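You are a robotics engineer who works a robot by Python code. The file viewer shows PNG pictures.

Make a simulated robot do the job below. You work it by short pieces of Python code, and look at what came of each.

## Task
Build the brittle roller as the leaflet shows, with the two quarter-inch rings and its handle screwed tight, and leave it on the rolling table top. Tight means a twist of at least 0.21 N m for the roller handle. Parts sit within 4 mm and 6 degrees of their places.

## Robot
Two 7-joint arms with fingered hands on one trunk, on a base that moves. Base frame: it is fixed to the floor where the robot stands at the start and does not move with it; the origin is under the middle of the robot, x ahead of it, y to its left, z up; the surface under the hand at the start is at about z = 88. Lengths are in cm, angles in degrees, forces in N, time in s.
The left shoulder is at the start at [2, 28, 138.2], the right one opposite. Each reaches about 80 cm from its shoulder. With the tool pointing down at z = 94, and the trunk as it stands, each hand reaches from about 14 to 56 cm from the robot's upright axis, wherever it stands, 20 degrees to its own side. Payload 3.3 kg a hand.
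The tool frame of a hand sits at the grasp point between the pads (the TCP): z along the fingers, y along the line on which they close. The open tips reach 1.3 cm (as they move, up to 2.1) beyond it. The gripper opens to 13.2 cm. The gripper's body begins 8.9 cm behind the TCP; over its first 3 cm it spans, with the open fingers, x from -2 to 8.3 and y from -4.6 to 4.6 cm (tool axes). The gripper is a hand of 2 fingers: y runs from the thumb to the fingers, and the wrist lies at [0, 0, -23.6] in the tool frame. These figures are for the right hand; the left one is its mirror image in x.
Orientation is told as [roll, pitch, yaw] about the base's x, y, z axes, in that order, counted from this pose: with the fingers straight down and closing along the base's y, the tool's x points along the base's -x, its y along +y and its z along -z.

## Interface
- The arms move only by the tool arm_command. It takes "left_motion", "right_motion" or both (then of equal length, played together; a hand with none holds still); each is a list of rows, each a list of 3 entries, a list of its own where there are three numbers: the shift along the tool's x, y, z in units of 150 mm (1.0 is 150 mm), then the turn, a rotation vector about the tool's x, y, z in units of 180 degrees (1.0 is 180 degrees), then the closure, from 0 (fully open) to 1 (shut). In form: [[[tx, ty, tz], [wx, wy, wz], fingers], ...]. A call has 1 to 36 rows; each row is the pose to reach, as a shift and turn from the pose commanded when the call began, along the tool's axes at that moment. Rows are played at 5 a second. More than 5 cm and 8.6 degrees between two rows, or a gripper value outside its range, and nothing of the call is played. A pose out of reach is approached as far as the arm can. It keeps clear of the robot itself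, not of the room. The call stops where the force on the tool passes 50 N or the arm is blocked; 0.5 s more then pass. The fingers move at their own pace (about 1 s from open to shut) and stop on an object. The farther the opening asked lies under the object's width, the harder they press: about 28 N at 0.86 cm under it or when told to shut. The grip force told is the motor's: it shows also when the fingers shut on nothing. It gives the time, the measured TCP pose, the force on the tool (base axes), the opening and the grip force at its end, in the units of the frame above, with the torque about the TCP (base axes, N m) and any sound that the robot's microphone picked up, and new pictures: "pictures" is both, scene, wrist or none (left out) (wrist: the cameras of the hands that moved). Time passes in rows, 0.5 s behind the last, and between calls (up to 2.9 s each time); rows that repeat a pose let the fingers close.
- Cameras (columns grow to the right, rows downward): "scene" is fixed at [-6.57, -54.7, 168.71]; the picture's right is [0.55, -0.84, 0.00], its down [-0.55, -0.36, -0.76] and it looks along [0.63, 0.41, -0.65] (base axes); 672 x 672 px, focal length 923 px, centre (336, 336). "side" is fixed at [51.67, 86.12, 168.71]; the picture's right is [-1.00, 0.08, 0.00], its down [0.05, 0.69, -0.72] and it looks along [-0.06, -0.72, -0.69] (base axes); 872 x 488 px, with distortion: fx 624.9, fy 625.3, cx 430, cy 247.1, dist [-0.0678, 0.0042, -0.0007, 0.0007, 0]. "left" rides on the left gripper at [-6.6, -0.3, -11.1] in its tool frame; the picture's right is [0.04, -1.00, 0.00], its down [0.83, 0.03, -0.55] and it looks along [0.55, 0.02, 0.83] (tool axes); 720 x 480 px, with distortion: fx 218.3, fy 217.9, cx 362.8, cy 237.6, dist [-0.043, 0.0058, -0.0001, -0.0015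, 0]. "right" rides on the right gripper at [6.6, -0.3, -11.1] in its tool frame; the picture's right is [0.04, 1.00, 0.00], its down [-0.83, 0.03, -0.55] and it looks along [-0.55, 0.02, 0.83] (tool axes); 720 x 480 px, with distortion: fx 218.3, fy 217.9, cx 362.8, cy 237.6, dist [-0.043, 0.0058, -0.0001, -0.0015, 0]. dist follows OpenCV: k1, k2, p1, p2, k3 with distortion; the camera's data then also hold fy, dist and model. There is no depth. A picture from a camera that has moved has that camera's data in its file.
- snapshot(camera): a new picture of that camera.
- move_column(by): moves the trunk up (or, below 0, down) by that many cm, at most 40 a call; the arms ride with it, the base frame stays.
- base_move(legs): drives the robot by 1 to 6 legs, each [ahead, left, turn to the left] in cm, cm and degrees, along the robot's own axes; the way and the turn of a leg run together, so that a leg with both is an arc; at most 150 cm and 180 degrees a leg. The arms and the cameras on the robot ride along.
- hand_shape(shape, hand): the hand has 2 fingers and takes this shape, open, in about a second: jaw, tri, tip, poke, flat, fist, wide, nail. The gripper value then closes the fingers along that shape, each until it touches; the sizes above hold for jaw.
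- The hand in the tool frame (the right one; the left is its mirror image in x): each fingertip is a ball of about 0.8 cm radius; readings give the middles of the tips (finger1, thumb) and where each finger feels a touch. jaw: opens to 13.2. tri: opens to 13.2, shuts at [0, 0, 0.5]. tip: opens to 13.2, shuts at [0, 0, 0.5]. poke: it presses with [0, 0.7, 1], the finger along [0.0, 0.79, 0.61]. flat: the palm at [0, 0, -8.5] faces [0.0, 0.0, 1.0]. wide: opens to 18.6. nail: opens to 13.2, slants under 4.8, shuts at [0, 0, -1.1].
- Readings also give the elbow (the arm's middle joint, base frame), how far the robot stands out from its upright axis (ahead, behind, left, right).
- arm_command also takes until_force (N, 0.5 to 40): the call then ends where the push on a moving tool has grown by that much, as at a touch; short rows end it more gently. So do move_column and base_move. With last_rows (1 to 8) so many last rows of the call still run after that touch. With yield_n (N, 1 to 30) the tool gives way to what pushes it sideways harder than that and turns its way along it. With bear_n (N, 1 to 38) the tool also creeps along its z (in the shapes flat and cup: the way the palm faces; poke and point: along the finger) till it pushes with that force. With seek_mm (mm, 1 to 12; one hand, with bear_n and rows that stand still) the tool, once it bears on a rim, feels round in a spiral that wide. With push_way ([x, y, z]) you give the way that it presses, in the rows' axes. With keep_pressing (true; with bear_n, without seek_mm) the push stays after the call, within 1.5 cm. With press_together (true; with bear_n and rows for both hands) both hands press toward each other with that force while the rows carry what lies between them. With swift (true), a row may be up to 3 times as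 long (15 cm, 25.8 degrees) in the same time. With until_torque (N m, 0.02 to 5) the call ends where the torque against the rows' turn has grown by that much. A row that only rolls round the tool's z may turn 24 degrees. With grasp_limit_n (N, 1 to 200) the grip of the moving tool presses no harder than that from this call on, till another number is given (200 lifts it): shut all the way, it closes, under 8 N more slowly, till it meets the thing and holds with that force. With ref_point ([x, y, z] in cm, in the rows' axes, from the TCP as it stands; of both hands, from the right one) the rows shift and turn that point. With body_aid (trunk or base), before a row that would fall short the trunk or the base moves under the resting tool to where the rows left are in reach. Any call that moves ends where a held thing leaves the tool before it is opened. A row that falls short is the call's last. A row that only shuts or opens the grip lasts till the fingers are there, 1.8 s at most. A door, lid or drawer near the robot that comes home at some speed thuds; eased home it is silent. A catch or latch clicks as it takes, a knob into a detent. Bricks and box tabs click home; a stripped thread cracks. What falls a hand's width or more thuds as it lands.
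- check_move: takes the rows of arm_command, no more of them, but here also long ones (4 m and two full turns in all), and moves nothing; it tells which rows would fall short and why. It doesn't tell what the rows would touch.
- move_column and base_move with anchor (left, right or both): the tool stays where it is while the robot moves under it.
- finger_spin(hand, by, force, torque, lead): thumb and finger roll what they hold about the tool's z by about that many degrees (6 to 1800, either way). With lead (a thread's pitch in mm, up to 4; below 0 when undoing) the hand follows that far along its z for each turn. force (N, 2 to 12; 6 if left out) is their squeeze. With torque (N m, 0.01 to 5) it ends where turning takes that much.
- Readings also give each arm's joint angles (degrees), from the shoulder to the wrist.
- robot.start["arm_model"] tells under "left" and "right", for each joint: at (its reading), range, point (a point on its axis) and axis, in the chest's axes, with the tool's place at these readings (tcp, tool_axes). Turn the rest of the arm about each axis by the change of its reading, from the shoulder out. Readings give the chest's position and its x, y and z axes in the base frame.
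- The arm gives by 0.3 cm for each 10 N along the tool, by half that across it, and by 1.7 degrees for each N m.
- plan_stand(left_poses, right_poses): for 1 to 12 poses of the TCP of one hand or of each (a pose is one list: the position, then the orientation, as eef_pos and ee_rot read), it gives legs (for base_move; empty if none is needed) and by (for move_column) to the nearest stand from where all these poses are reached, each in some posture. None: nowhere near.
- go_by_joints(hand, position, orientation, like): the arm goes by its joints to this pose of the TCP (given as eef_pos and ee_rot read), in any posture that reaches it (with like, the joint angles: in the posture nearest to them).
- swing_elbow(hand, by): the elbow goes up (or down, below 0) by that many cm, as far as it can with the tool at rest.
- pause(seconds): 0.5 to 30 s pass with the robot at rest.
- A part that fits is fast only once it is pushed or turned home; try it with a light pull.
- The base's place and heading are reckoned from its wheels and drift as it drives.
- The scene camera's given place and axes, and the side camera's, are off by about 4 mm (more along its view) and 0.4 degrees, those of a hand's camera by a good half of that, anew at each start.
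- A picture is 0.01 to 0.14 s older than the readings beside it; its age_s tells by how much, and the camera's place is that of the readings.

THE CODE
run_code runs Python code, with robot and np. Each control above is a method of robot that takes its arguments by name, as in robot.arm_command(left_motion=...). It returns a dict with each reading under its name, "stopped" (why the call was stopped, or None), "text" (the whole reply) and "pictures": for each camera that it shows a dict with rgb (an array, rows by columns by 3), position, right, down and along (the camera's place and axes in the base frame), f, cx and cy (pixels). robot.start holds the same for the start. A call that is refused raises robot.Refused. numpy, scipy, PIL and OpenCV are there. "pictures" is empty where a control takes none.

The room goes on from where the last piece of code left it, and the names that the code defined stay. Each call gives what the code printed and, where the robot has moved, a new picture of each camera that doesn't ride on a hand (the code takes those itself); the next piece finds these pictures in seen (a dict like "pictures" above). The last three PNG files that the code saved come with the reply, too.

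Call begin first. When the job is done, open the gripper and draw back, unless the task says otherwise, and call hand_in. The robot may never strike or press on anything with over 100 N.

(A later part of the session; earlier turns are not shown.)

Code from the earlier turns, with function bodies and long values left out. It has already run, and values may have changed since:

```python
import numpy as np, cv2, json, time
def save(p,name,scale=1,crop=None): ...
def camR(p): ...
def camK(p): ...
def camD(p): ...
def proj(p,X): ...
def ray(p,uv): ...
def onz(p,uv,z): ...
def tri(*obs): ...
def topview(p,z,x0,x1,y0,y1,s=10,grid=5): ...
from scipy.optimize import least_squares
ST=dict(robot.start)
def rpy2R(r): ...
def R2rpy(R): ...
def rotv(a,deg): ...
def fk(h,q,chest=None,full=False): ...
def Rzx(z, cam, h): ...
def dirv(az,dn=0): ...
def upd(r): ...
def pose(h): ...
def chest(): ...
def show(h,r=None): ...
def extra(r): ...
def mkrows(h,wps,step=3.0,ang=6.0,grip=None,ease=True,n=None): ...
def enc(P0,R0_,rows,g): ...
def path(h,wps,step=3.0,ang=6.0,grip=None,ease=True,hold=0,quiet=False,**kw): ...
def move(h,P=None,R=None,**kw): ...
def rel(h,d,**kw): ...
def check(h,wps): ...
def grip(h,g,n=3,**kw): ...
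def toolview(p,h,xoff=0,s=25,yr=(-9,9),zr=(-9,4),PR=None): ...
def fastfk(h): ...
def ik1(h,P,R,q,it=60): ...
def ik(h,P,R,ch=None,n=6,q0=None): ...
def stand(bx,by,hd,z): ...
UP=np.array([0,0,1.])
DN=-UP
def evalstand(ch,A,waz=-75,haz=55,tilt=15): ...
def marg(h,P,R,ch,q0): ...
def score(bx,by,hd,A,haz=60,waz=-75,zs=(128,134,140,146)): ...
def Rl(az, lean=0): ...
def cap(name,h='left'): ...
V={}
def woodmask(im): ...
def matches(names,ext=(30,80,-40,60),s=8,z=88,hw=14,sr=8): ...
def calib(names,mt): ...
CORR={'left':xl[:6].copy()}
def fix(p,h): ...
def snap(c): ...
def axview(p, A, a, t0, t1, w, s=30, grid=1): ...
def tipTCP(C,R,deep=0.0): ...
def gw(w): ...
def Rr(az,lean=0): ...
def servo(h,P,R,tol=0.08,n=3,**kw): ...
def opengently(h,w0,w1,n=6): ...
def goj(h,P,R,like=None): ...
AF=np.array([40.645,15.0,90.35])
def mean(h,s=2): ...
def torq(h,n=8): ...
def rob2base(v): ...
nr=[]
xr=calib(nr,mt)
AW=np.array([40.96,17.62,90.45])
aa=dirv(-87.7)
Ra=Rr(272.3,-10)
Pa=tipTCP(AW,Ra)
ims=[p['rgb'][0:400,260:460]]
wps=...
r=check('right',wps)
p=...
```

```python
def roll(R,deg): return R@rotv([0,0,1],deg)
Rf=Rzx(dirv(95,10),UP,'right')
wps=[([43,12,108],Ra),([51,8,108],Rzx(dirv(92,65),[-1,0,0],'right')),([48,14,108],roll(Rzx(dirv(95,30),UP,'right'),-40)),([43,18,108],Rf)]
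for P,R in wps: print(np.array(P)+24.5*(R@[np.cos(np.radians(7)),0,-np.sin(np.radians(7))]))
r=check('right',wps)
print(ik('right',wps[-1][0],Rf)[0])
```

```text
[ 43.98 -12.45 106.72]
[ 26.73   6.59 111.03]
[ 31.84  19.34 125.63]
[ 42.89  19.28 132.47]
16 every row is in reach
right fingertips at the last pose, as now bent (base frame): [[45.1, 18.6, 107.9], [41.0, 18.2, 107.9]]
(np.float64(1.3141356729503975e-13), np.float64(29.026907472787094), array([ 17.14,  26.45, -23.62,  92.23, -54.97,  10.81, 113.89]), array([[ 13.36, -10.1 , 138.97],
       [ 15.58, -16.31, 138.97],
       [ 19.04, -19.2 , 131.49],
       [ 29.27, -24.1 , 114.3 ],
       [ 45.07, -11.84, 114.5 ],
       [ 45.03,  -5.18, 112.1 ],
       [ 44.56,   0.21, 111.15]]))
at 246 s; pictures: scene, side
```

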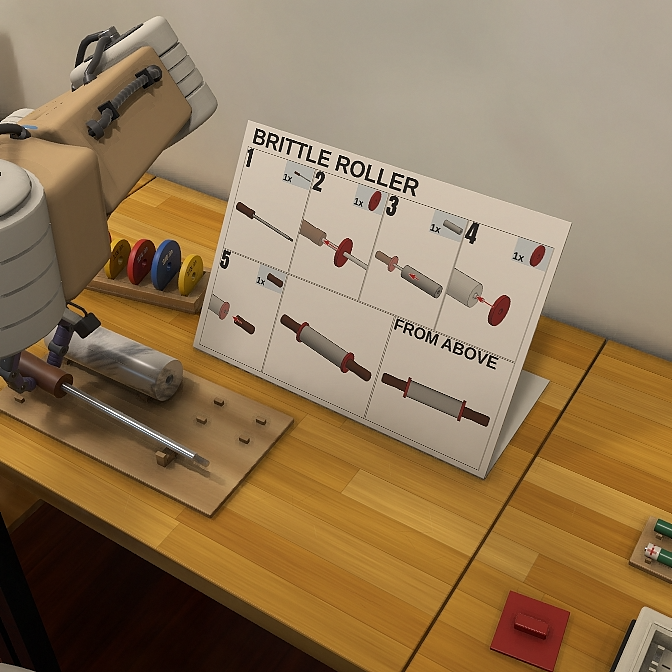

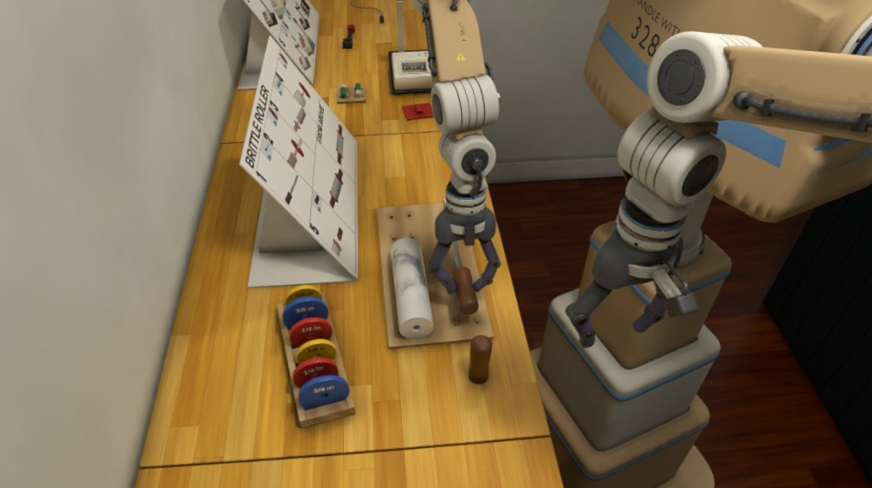

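```python
wps=[([42,15,109],Ra),([52.5,8,109],Rzx(dirv(92,65),[-1,0,0],'right')),([50,14,108],roll(Rzx(dirv(95,30),UP,'right'),-40)),([43,18,108],Rf)]
r=check('right',wps)
if 'every row' in r['text']:
    for w in wps:
        r=move('right',*w,ang=5)
        if r['stopped']: break
    p=cap('c3','right'); save(p,'a.png',2)
```

```text
16 every row is in reach
right fingertips at the last pose, as now bent (base frame): [[45.1, 18.6, 107.9], [41.0, 18.2, 107.9]]
   | right joints allow a turn about the tool's z of: [160.0, -200.0]
right pos [42.04, 15.01, 109.0] rot [0.0, -9.9, 92.1] F [0.2, -0.2, -3.5] T [0.03, -0.02, -0.01] w 2.86 gf 28.0 q [105.7, 11.5, -111.0, 102.3, -59.8, 7.8, 19.0] el [43.31, -9.81, 145.91] 
   | right joints allow a turn about the tool's z of: [100.0, -260.0]
right pos [52.63, 8.03, 109.06] rot [25.0, 1.1, 0.6] F [0.3, 0.9, -1.8] T [0.01, -0.06, -0.01] w 2.86 gf 28.2 q [93.8, 38.7, -100.1, 95.1, -57.6, 8.9, 78.0] el [43.94, -23.07, 139.75] 
   | right joints allow a turn about the tool's z of: [70.0, -300.0]
right pos [49.92, 13.99, 107.97] rot [48.6, 41.5, -25.3] F [0.1, -0.8, -2.0] T [-0.05, -0.02, 0.04] w 2.86 gf 27.9 q [63.8, 48.9, -84.8, 95.8, -26.0, 15.8, 107.0] el [40.13, -29.05, 129.46] 
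   | right joints allow a turn about the tool's z of: [40.0, -330.0]
right pos [42.89, 18.08, 108.03] rot [0.1, 79.8, -85.1] F [-0.5, 0.1, -2.0] T [-0.03, -0.01, -0.02] w 2.86 gf 27.8 q [39.9, 45.4, -73.8, 99.4, -10.2, 18.7, 136.0] el [35.88, -28.85, 121.84]
at 261 s; pictures: scene, side, a.png
```

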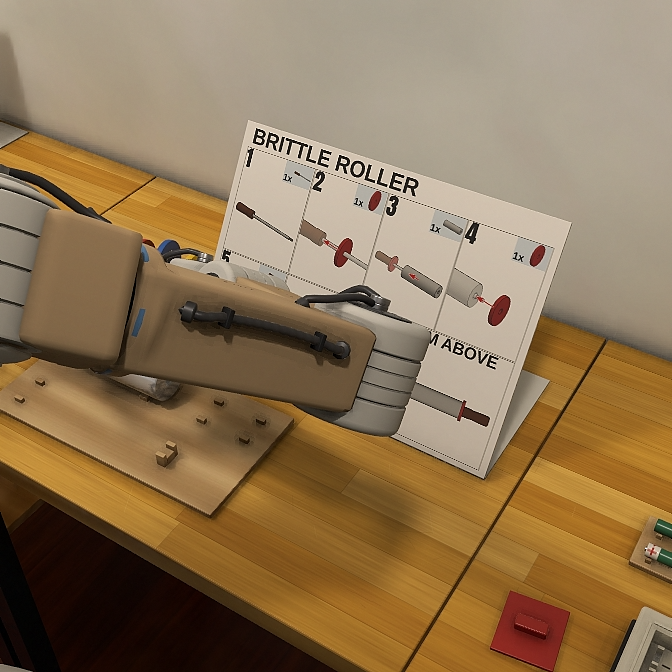

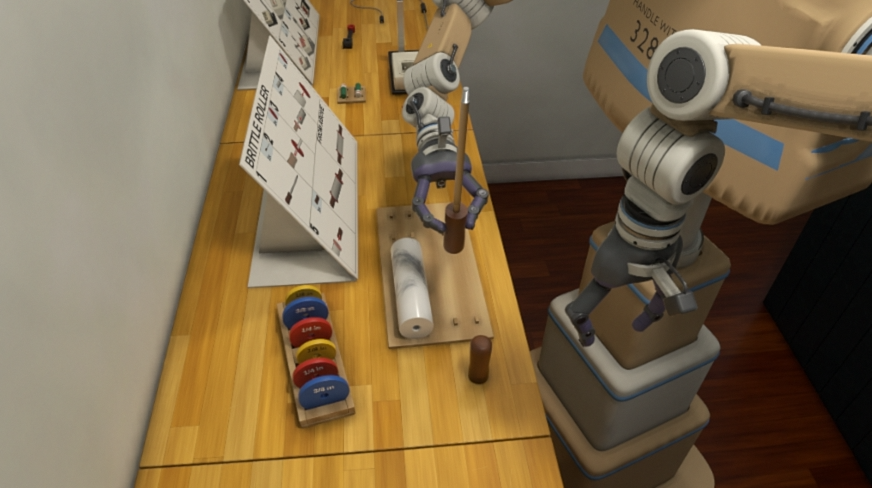

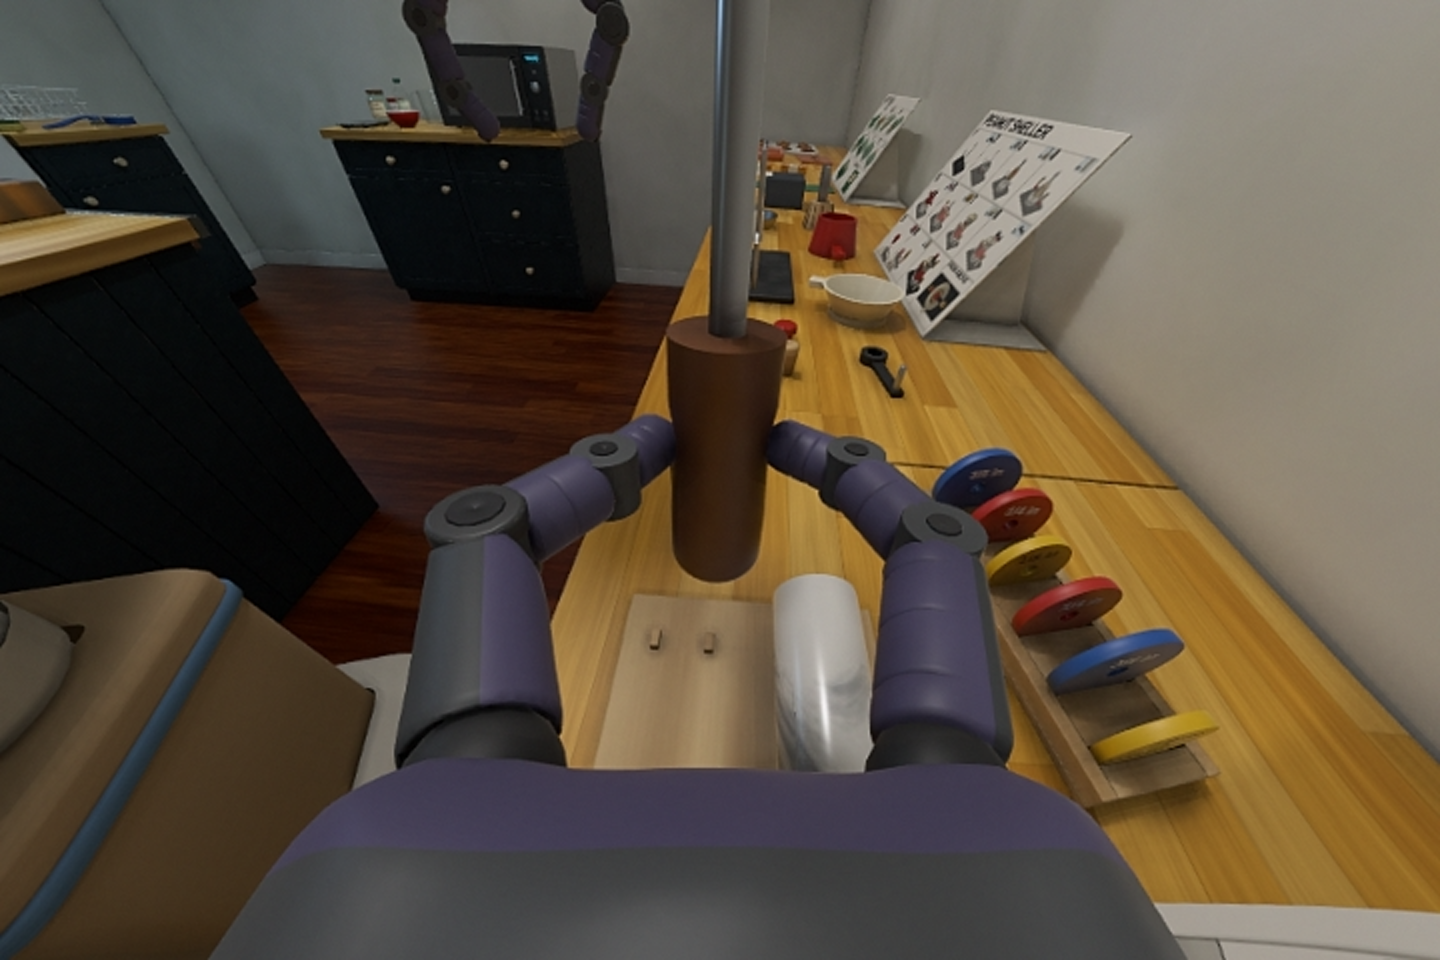

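```python
r=upd(robot.base_move(legs=[[0,0,-19.7],[2.9,-12.8,0],[0,0,-23]])); extra(r); print(ST['robot x, y, heading'],r['stopped']); show('left'); show('right')
p=cap('c4','right'); save(p,'a.png',2)
p=cap('c5','left'); save(p,'b.png',2)
```

```text
[7.43, -3.21, -22.4] None
left pos [47.65, 6.15, 113.98] rot [0.2, -0.3, 60.1] F [-0.5, 0.1, 0.2] T [-0.01, -0.01, 0.0] w 4.93 gf 0.1 q [119.0, 33.5, -114.8, 120.1, -71.3, 16.5, -13.3] el [46.41, 26.13, 149.91] 
right pos [41.7, -22.57, 108.04] rot [0.2, 79.6, -127.0] F [-0.1, 0.3, -1.4] T [0.0, 0.01, 0.01] w 2.83 gf 27.5 q [39.9, 45.4, -73.8, 99.4, -10.2, 18.7, 135.9] el [4.65, -52.75, 121.96]
at 264 s; pictures: scene, side, a.png, b.png
```

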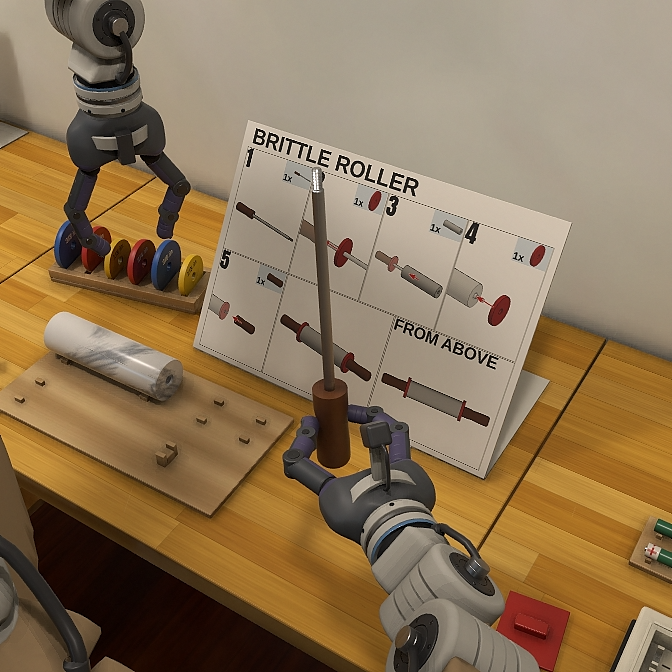

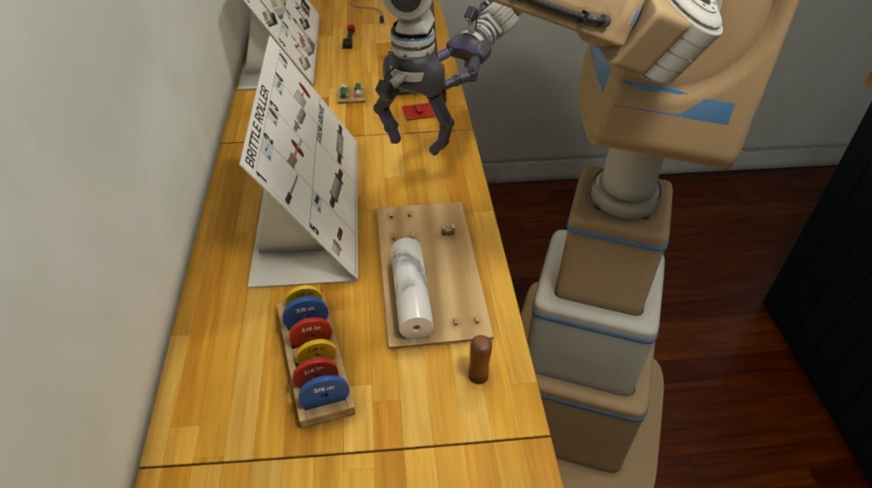

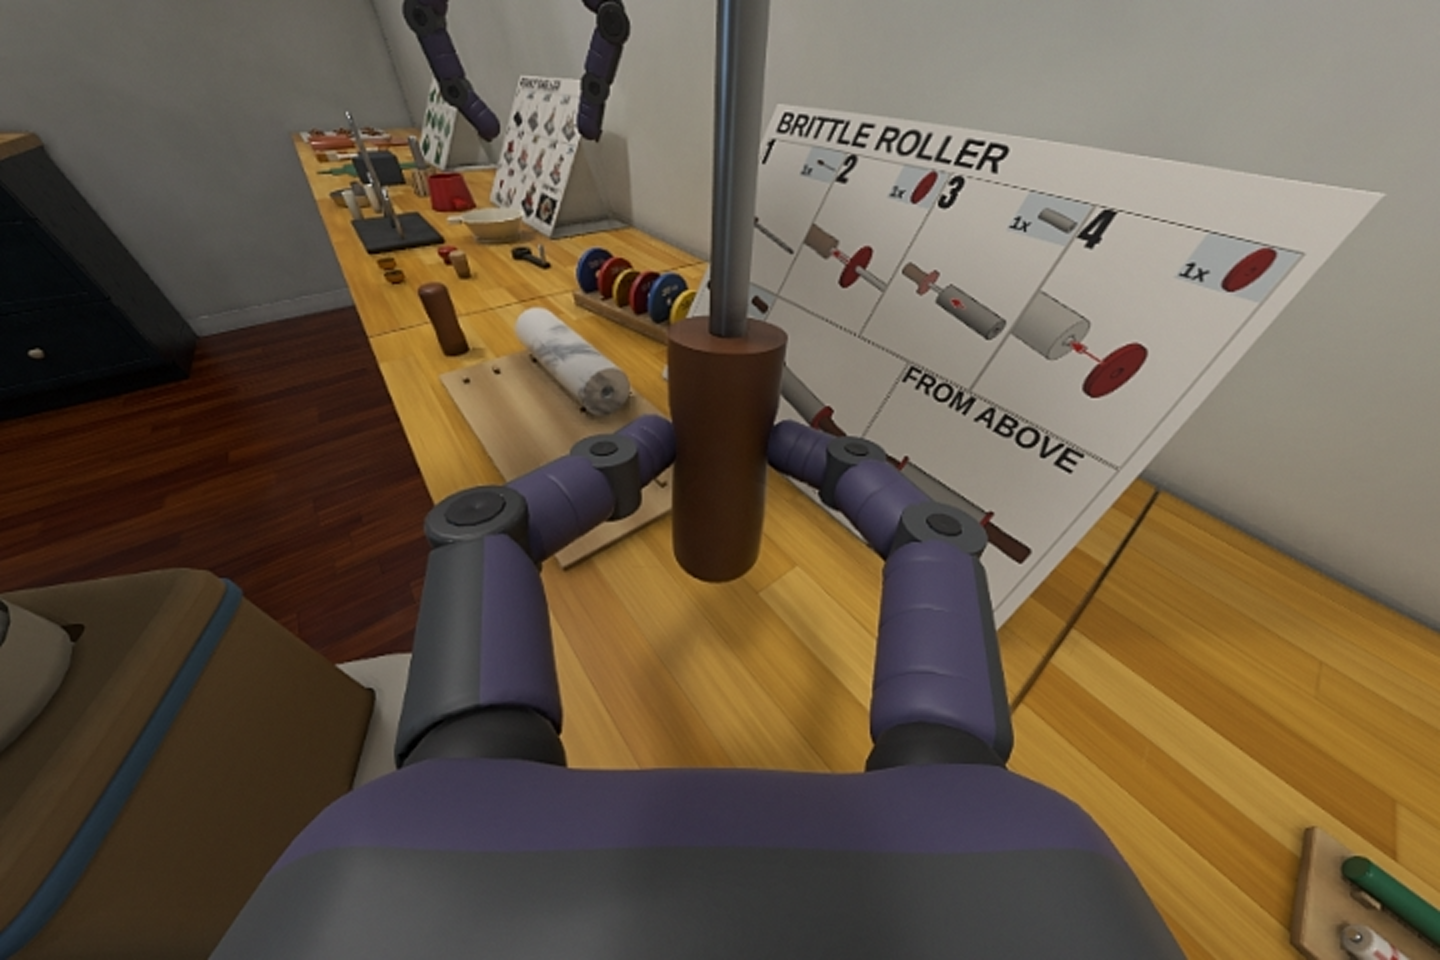

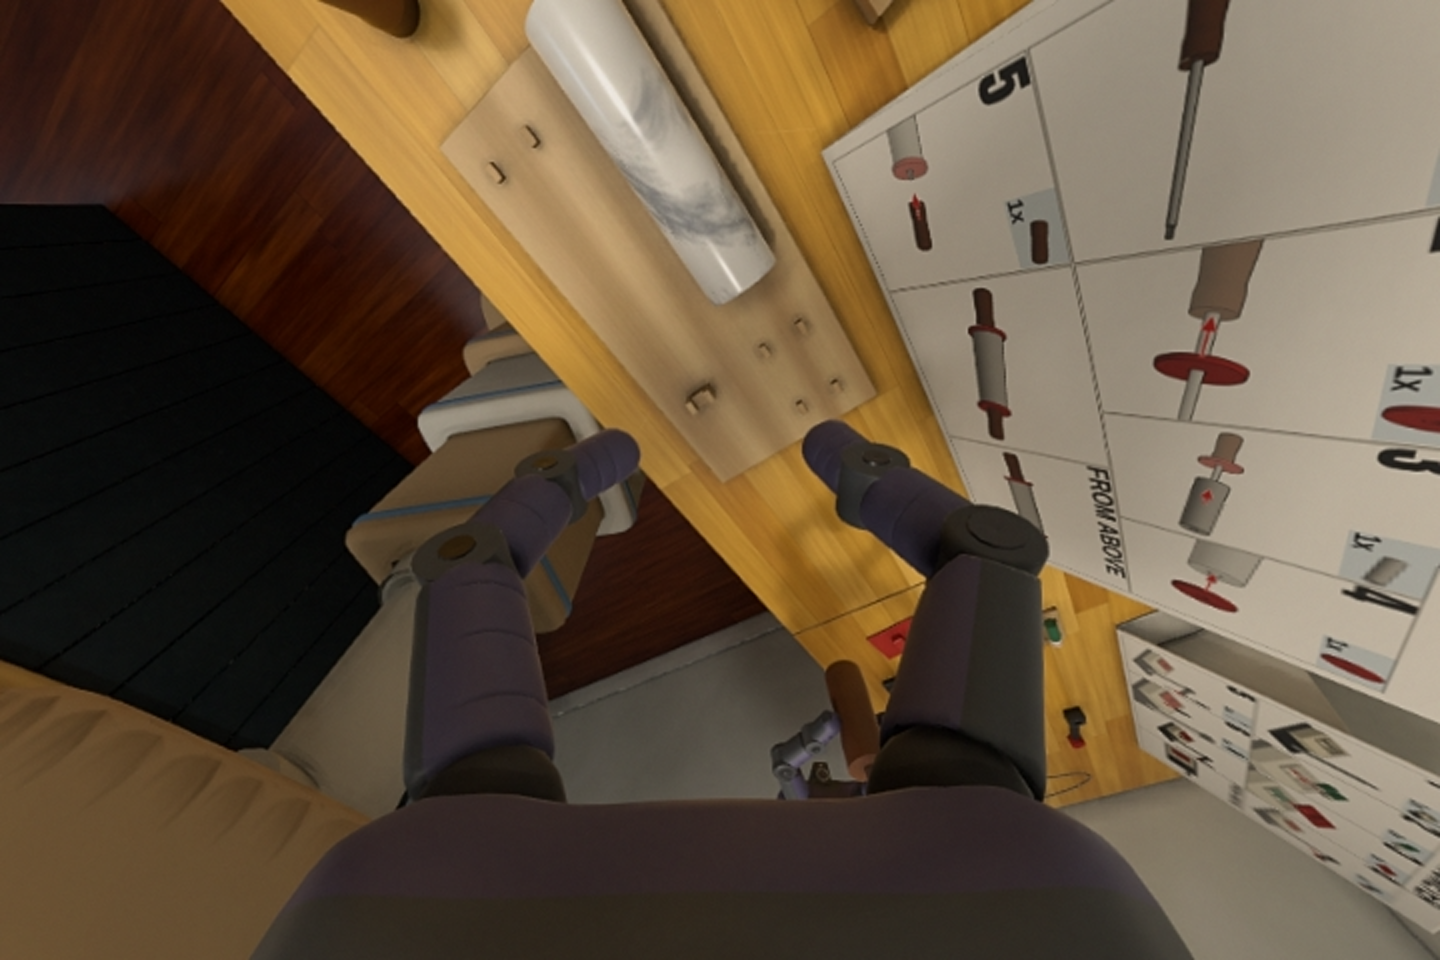

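```python
for Axy in([44,-14],[43,-13],[41,-14]):
    print(Axy)
    check('left',[([45,0,128],Rl(90,0)),(Axy+[128.5],Rl(90,0)),(Axy+[122],Rl(90,0))])
    print(ik('left',Axy+[128.5],Rl(90,0),q0=[143,-10,-130,57,-50,60,28])[0][:3])
    check('left',[([46,5,118],Rzx(dirv(-95,30),DN,'left')),(Axy+[129],Rzx(dirv(-95,10),DN,'left')),(Axy+[107],Rzx(dirv(-90,10),DN,'left'))])
print(ST['trunk travel left (down, up)'],ST['chest position'])
```

```text
[44, -14]
5 every row is in reach
left fingertips at the last pose, as now bent (base frame): [[40.8, -13.9, 121.5], [47.4, -13.9, 121.5]]
(np.float64(7.460489485401494e-10), np.float64(12.817260326958788), array([ 137.48,  -10.18, -120.36,   73.59,  -65.8 ,   55.44,   15.48]))
11 every row is in reach
left fingertips at the last pose, as now bent (base frame): [[40.8, -14.4, 106.9], [47.4, -14.4, 106.9]]
[43, -13]
5 every row is in reach
left fingertips at the last pose, as now bent (base frame): [[39.8, -12.9, 121.5], [46.4, -12.9, 121.5]]
(np.float64(1.7063492005876082e-10), np.float64(15.848862977566128), array([ 138.1 ,   -7.15, -117.27,   79.18,  -66.06,   52.9 ,   18.47]))
11 every row is in reach
left fingertips at the last pose, as now bent (base frame): [[39.8, -13.4, 106.9], [46.4, -13.4, 106.9]]
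[41, -14]
5 every row is in reach
left fingertips at the last pose, as now bent (base frame): [[37.8, -13.9, 121.5], [44.4, -13.9, 121.5]]
(np.float64(1.2350560272396236e-10), np.float64(14.311656168648184), array([ 138.8 ,   -8.69, -115.03,   80.31,  -65.27,   52.82,   22.41]))
11 every row is in reach
left fingertips at the last pose, as now bent (base frame): [[37.8, -14.4, 106.9], [44.4, -14.4, 106.9]]
[-66.7, 9.4] [7.49, -3.22, 138.48]
at 264 s; pictures: scene, side
```

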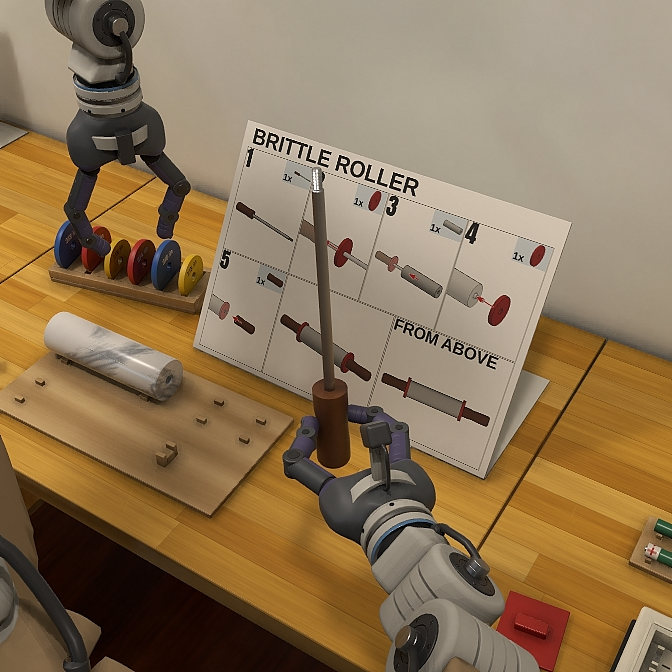

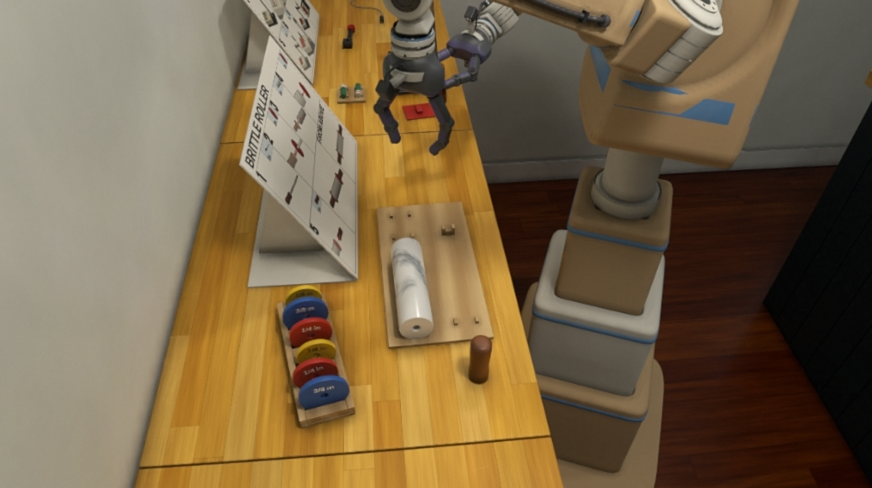

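```python
A=np.array([43,-14.,88]); RH=Rzx(dirv(55,10),UP,'right')
move('left',[47,10,114],Rzx(dirv(-100,30),DN,'left'),grip=gw(13))
move('right',tipTCP(A+[0,0,12],RH),RH,quiet=True)
move('right',tipTCP(A+[0,0,6.8],RH),RH,step=1.5)
move('left',[47,-2,112],Rzx(dirv(-110,15),DN,'left')); cap('d0')
move('left',[36,-3,112],Rzx(dirv(-58,15),DN,'left')); cap('d1')
cap('d2','right'); V['d3']=snap('scene')
ims=[axview(V[n],A+[0,0,1.2],UP,-1,32,2.5,45)[0] for n in('d0','d1','d2','d3')]; save(np.vstack(ims),'a.png')
save(V['d0'],'b.png',2)
```

```text
| left joints allow a turn about the tool's z of: [130.0, -210.0]
left pos [46.89, 9.93, 113.98] rot [-0.1, 60.0, 79.8] F [-0.1, -0.2, 0.1] T [0.01, 0.0, -0.01] w 13.0 gf 0.1 q [97.9, 88.1, -117.9, 116.6, -29.1, 35.7, -39.4] el [34.09, 47.31, 137.75] 
   | right joints allow a turn about the tool's z of: [130.0, -340.0]
right pos [42.54, -14.54, 94.8] rot [-0.1, 80.0, -125.2] F [-0.2, -0.7, -1.9] T [-0.01, 0.01, 0.02] w 2.82 gf 28.0 q [32.2, 22.0, -79.1, 66.3, -6.3, 30.4, 121.9] el [9.48, -43.27, 115.11] 
   | left joints allow a turn about the tool's z of: [150.0, -220.0]
left pos [46.97, -2.06, 111.95] rot [0.5, 75.2, 70.6] F [-0.3, 0.0, -0.7] T [0.02, 0.01, 0.0] w 13.0 gf 0.0 q [79.5, 60.9, -118.8, 100.1, 3.8, 43.2, -31.9] el [43.55, 38.55, 134.19] 
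   | left hand out of reach, approached as far as the arm can: row 10 (row 10: joint 4 at its end (1 is at the shoulder); short by 1.0 cm and 5.0 degrees)
   | left joints allow a turn about the tool's z of: [100.0, -240.0]
left pos [38.35, -2.71, 111.93] rot [0.6, 74.9, 111.6] F [0.4, -0.1, -0.5] T [0.01, 0.03, -0.02] w 13.0 gf 0.1 q [32.5, 64.1, -109.3, 144.1, 44.5, -17.2, -69.4] el [35.77, 42.73, 125.08]
at 276 s; pictures: scene, side, a.png, b.png
```

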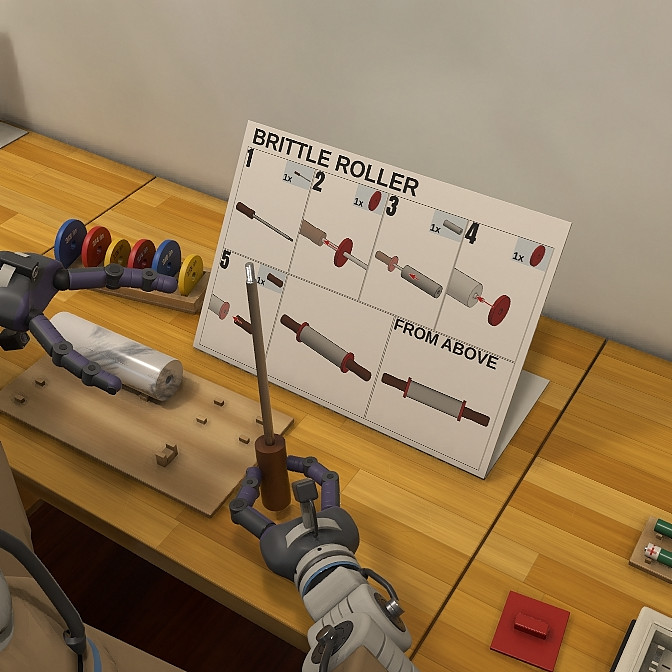

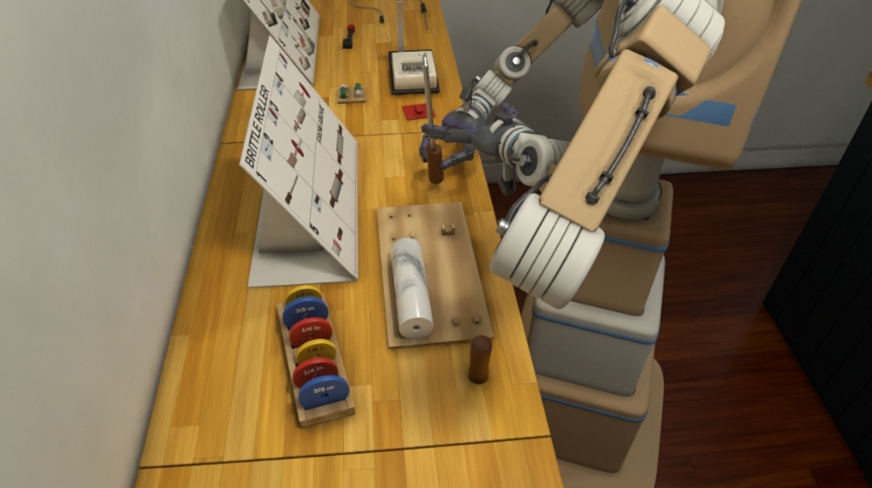

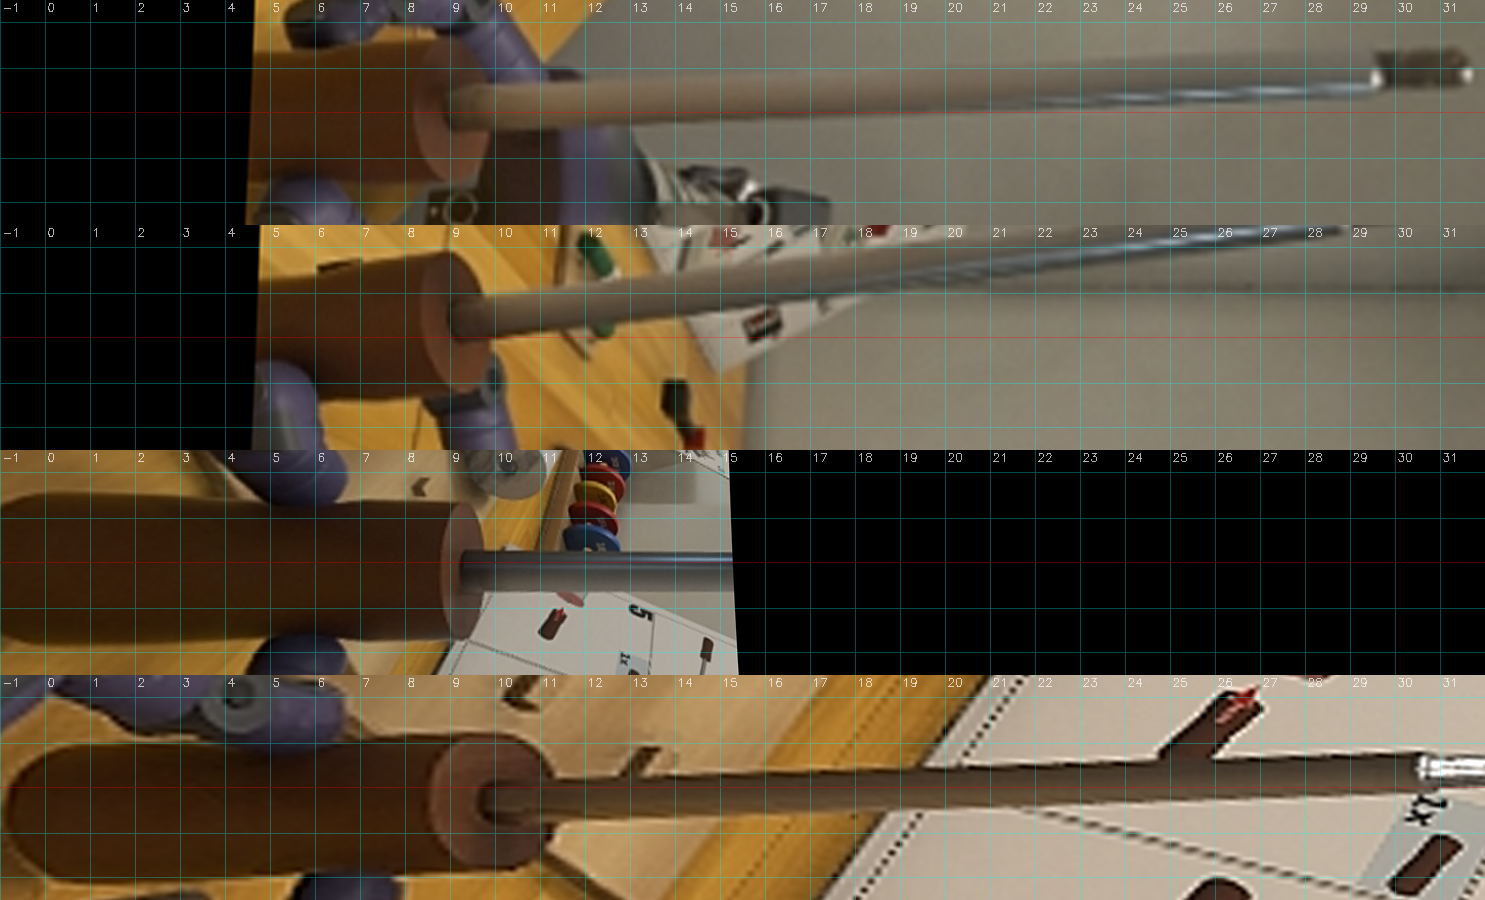

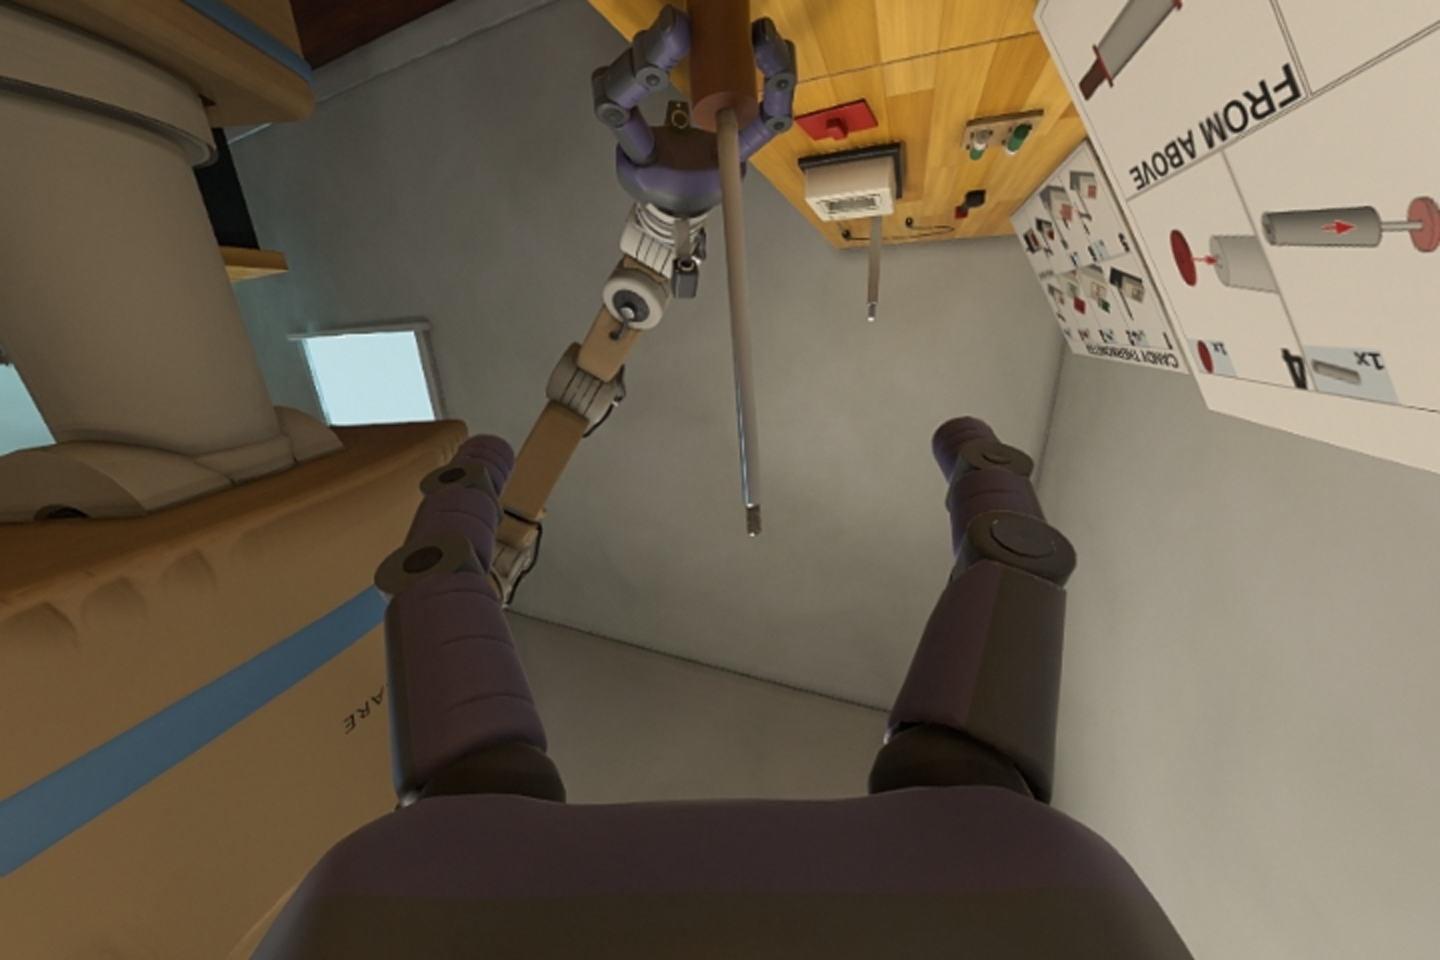

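```python
def fitline(obs,z0=97,z1=118,x0=None):
    # obs: (view, A, t, w) read from axview about the upright line through A
    rays=[]
    for p,A_,t,w in obs:
        d=p['position']-A_; d[2]=0; d/=np.linalg.norm(d); b=np.cross(d,UP); X=A_+UP*t+b*w; r=X-p['position']; rays.append((p['position'],r/np.linalg.norm(r)))
    def f(x):
        P0=np.array([x[0],x[1],z0]); u=np.array([x[2],x[3],z1])-P0; out=[]
        for c,r in rays: n=np.cross(u,r); out.append((c-P0)@n/np.linalg.norm(n))
        return out
    o=least_squares(f,[43,-14,43,-14]); P0=np.r_[o.x[:2],z0];P1=np.r_[o.x[2:],z1]; u=(P1-P0)/np.linalg.norm(P1-P0)
    print('low',P0,'top',P1,'tilt',np.degrees(np.arccos(u[2])).round(2),'az',np.degrees(np.arctan2(u[1],u[0])).round(0),'res',np.round(o.fun,2)); return P0,P1,u
A1=A+[0,0,1.2]
P0,P1,u=fitline([(V['d0'],A1,9.3,0.03),(V['d0'],A1,30.5,1.0),(V['d1'],A1,9.3,0.39),(V['d1'],A1,20,1.77),(V['d2'],A1,9.5,-0.19),(V['d2'],A1,15,-0.21)])
def align(u,v):
    n=np.cross(u,v); s=np.linalg.norm(n); return np.eye(3) if s<1e-9 else rotv(n,np.degrees(np.arctan2(s,u@v)))
Pr,Rr_=pose('right'); Q=align(u,UP); RH=Q@Rr_; print(R2rpy(RH))
ax_in=Rr_.T@(P0+u*(Pr[2]-P0[2])/u[2]-Pr); print('axis point in hand',ax_in)
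move('left',[42,-1,112],Rzx(dirv(-85,15),DN,'left'),quiet=True)
move('right',A+[0,0,6.8]-RH@ax_in,RH,step=1,ang=2)
cap('d1'); move('left',[49,-3,112],Rzx(dirv(-120,15),DN,'left')); cap('d0')
cap('d2','right'); V['d3']=snap('scene')
ims=[axview(V[n],A1,UP,-1,32,2.5,45)[0] for n in('d0','d1','d2','d3')]; save(np.vstack(ims),'a.png')
```

```text
low [ 43.17 -14.02  97.  ] top [ 44.94 -11.31 118.  ] tilt 8.76 az 57.0 res [-0.19 -0.05  0.05  0.03 -0.06 -0.13]
[ -17.56   88.9  -142.73]
axis point in hand [0.09 0.03 0.52]
   | right joints allow a turn about the tool's z of: [100.0, -350.0]
right pos [42.65, -14.31, 94.7] rot [-8.5, 88.5, -133.3] F [-0.7, 0.7, -1.9] T [-0.01, 0.01, -0.04] w 2.82 gf 28.5 q [29.9, 15.3, -77.4, 51.0, -3.3, 46.6, 120.0] el [9.86, -40.13, 113.79] 
   | left joints allow a turn about the tool's z of: [160.0, -250.0]
left pos [48.86, -2.89, 111.99] rot [0.6, 74.5, 60.7] F [0.4, -0.4, -0.7] T [0.0, -0.02, 0.01] w 13.0 gf 0.1 q [74.4, 52.5, -103.3, 84.4, -17.3, 57.2, -42.0] el [45.3, 34.94, 132.34]
at 281 s; pictures: scene, side, a.png
```

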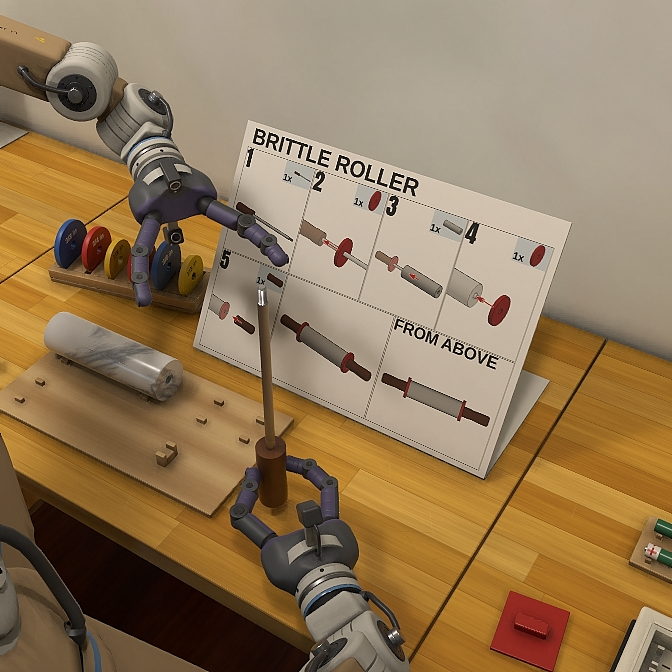

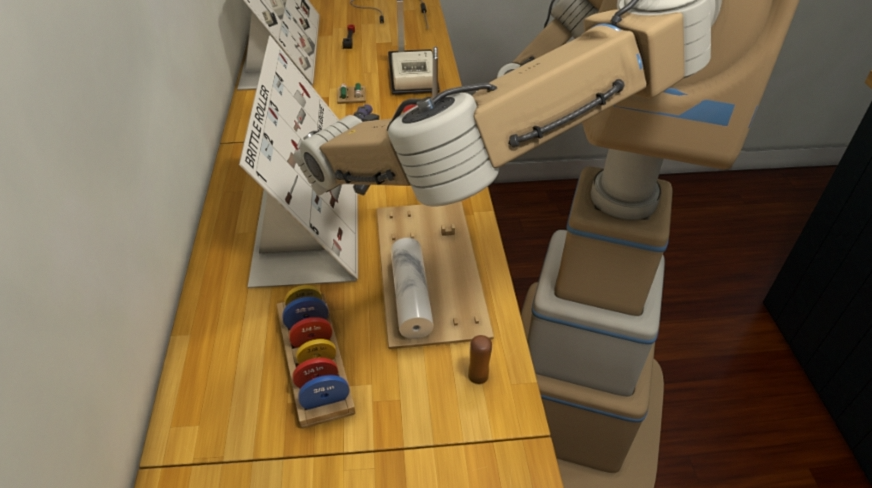

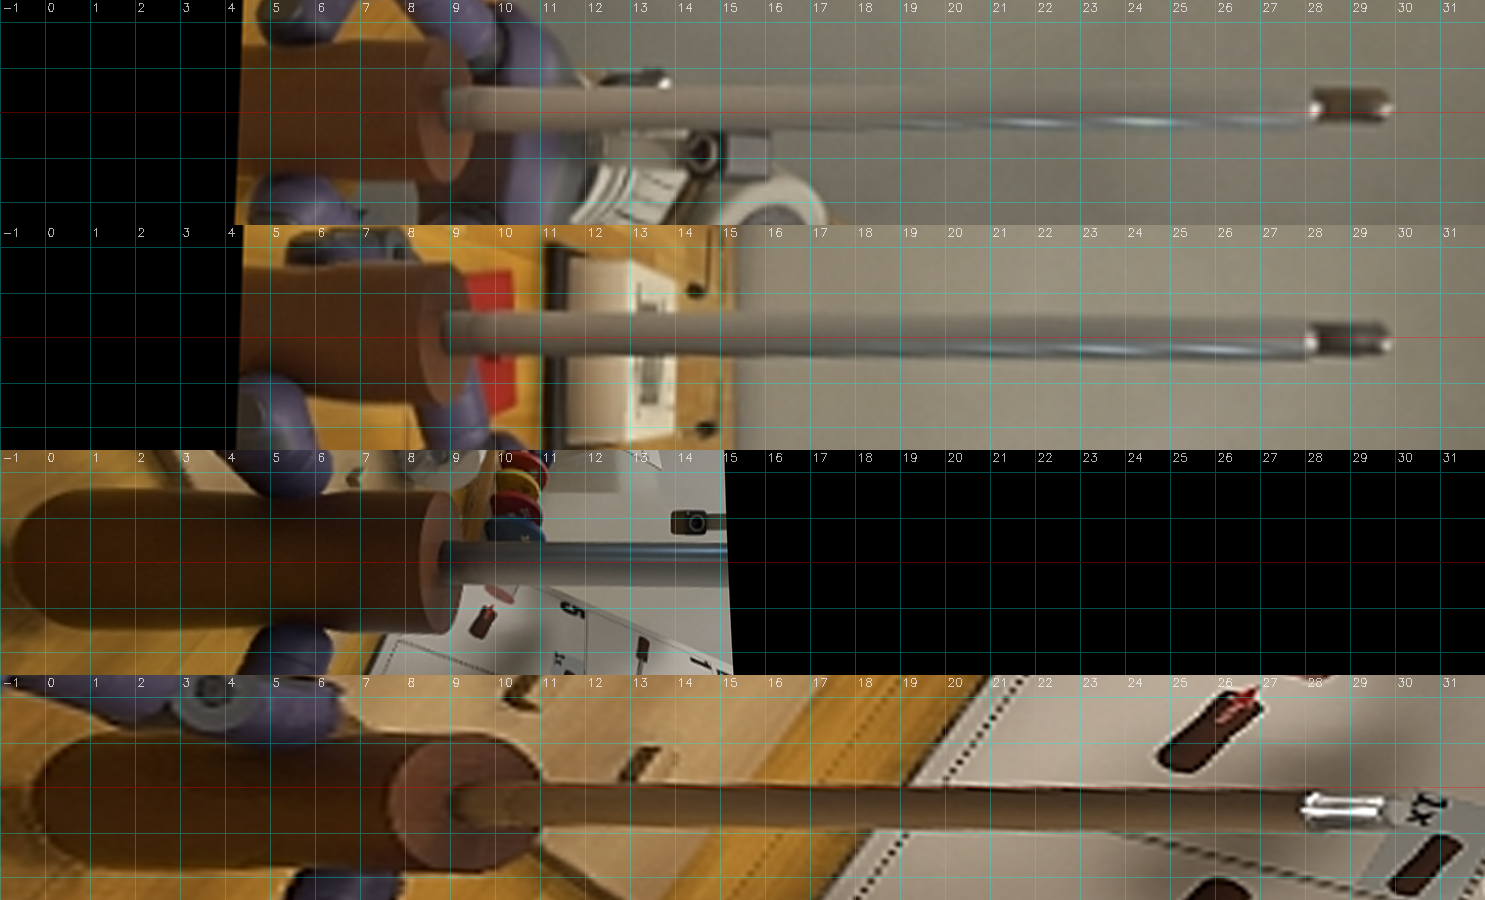

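```python
F0,T0=mean('right',1)
r=rel('right',[0,0,-1.8],step=0.12,until_force=3,ease=False)
mean('right',1); torq('right',4)
cap('d0'); cap('d2','right'); V['d3']=snap('scene')
ims=[axview(V[n],A,UP,-1,32,2.5,45)[0] for n in('d0','d2','d3')]; save(np.vstack(ims),'a.png')
```

```text
mean F [-0.13  0.04 -1.58] T [-0.02  0.    0.02] w 2.82 gf 28.1
   | right joints allow a turn about the tool's z of: [90.0, -330.0]
   | stopped in row 15 (right hand): the force on the tool changed by as much as was asked; the commanded pose now lies on the row's line, as far along as the tool got
right pos [42.67, -14.29, 93.13] rot [-9.7, 88.5, -134.8] F [0.4, 0.4, 0.0] T [0.02, 0.02, 0.03] w 2.82 gf 27.5 q [29.7, 11.7, -77.8, 43.0, -3.1, 51.1, 119.0] el [10.86, -38.47, 113.43] STOPPED: stopped in row 15 (right hand): the force on the tool changed by as much as was asked; the commanded pose now lies on the row's line, as far along as the tool got
mean F [-0.37 -0.12 -0.2 ] T [0.04 0.04 0.  ] w 2.82 gf 28.4
torque [0.   0.01 0.01] [0.03 0.01 0.02]
at 289 s; pictures: scene, side, a.png
```

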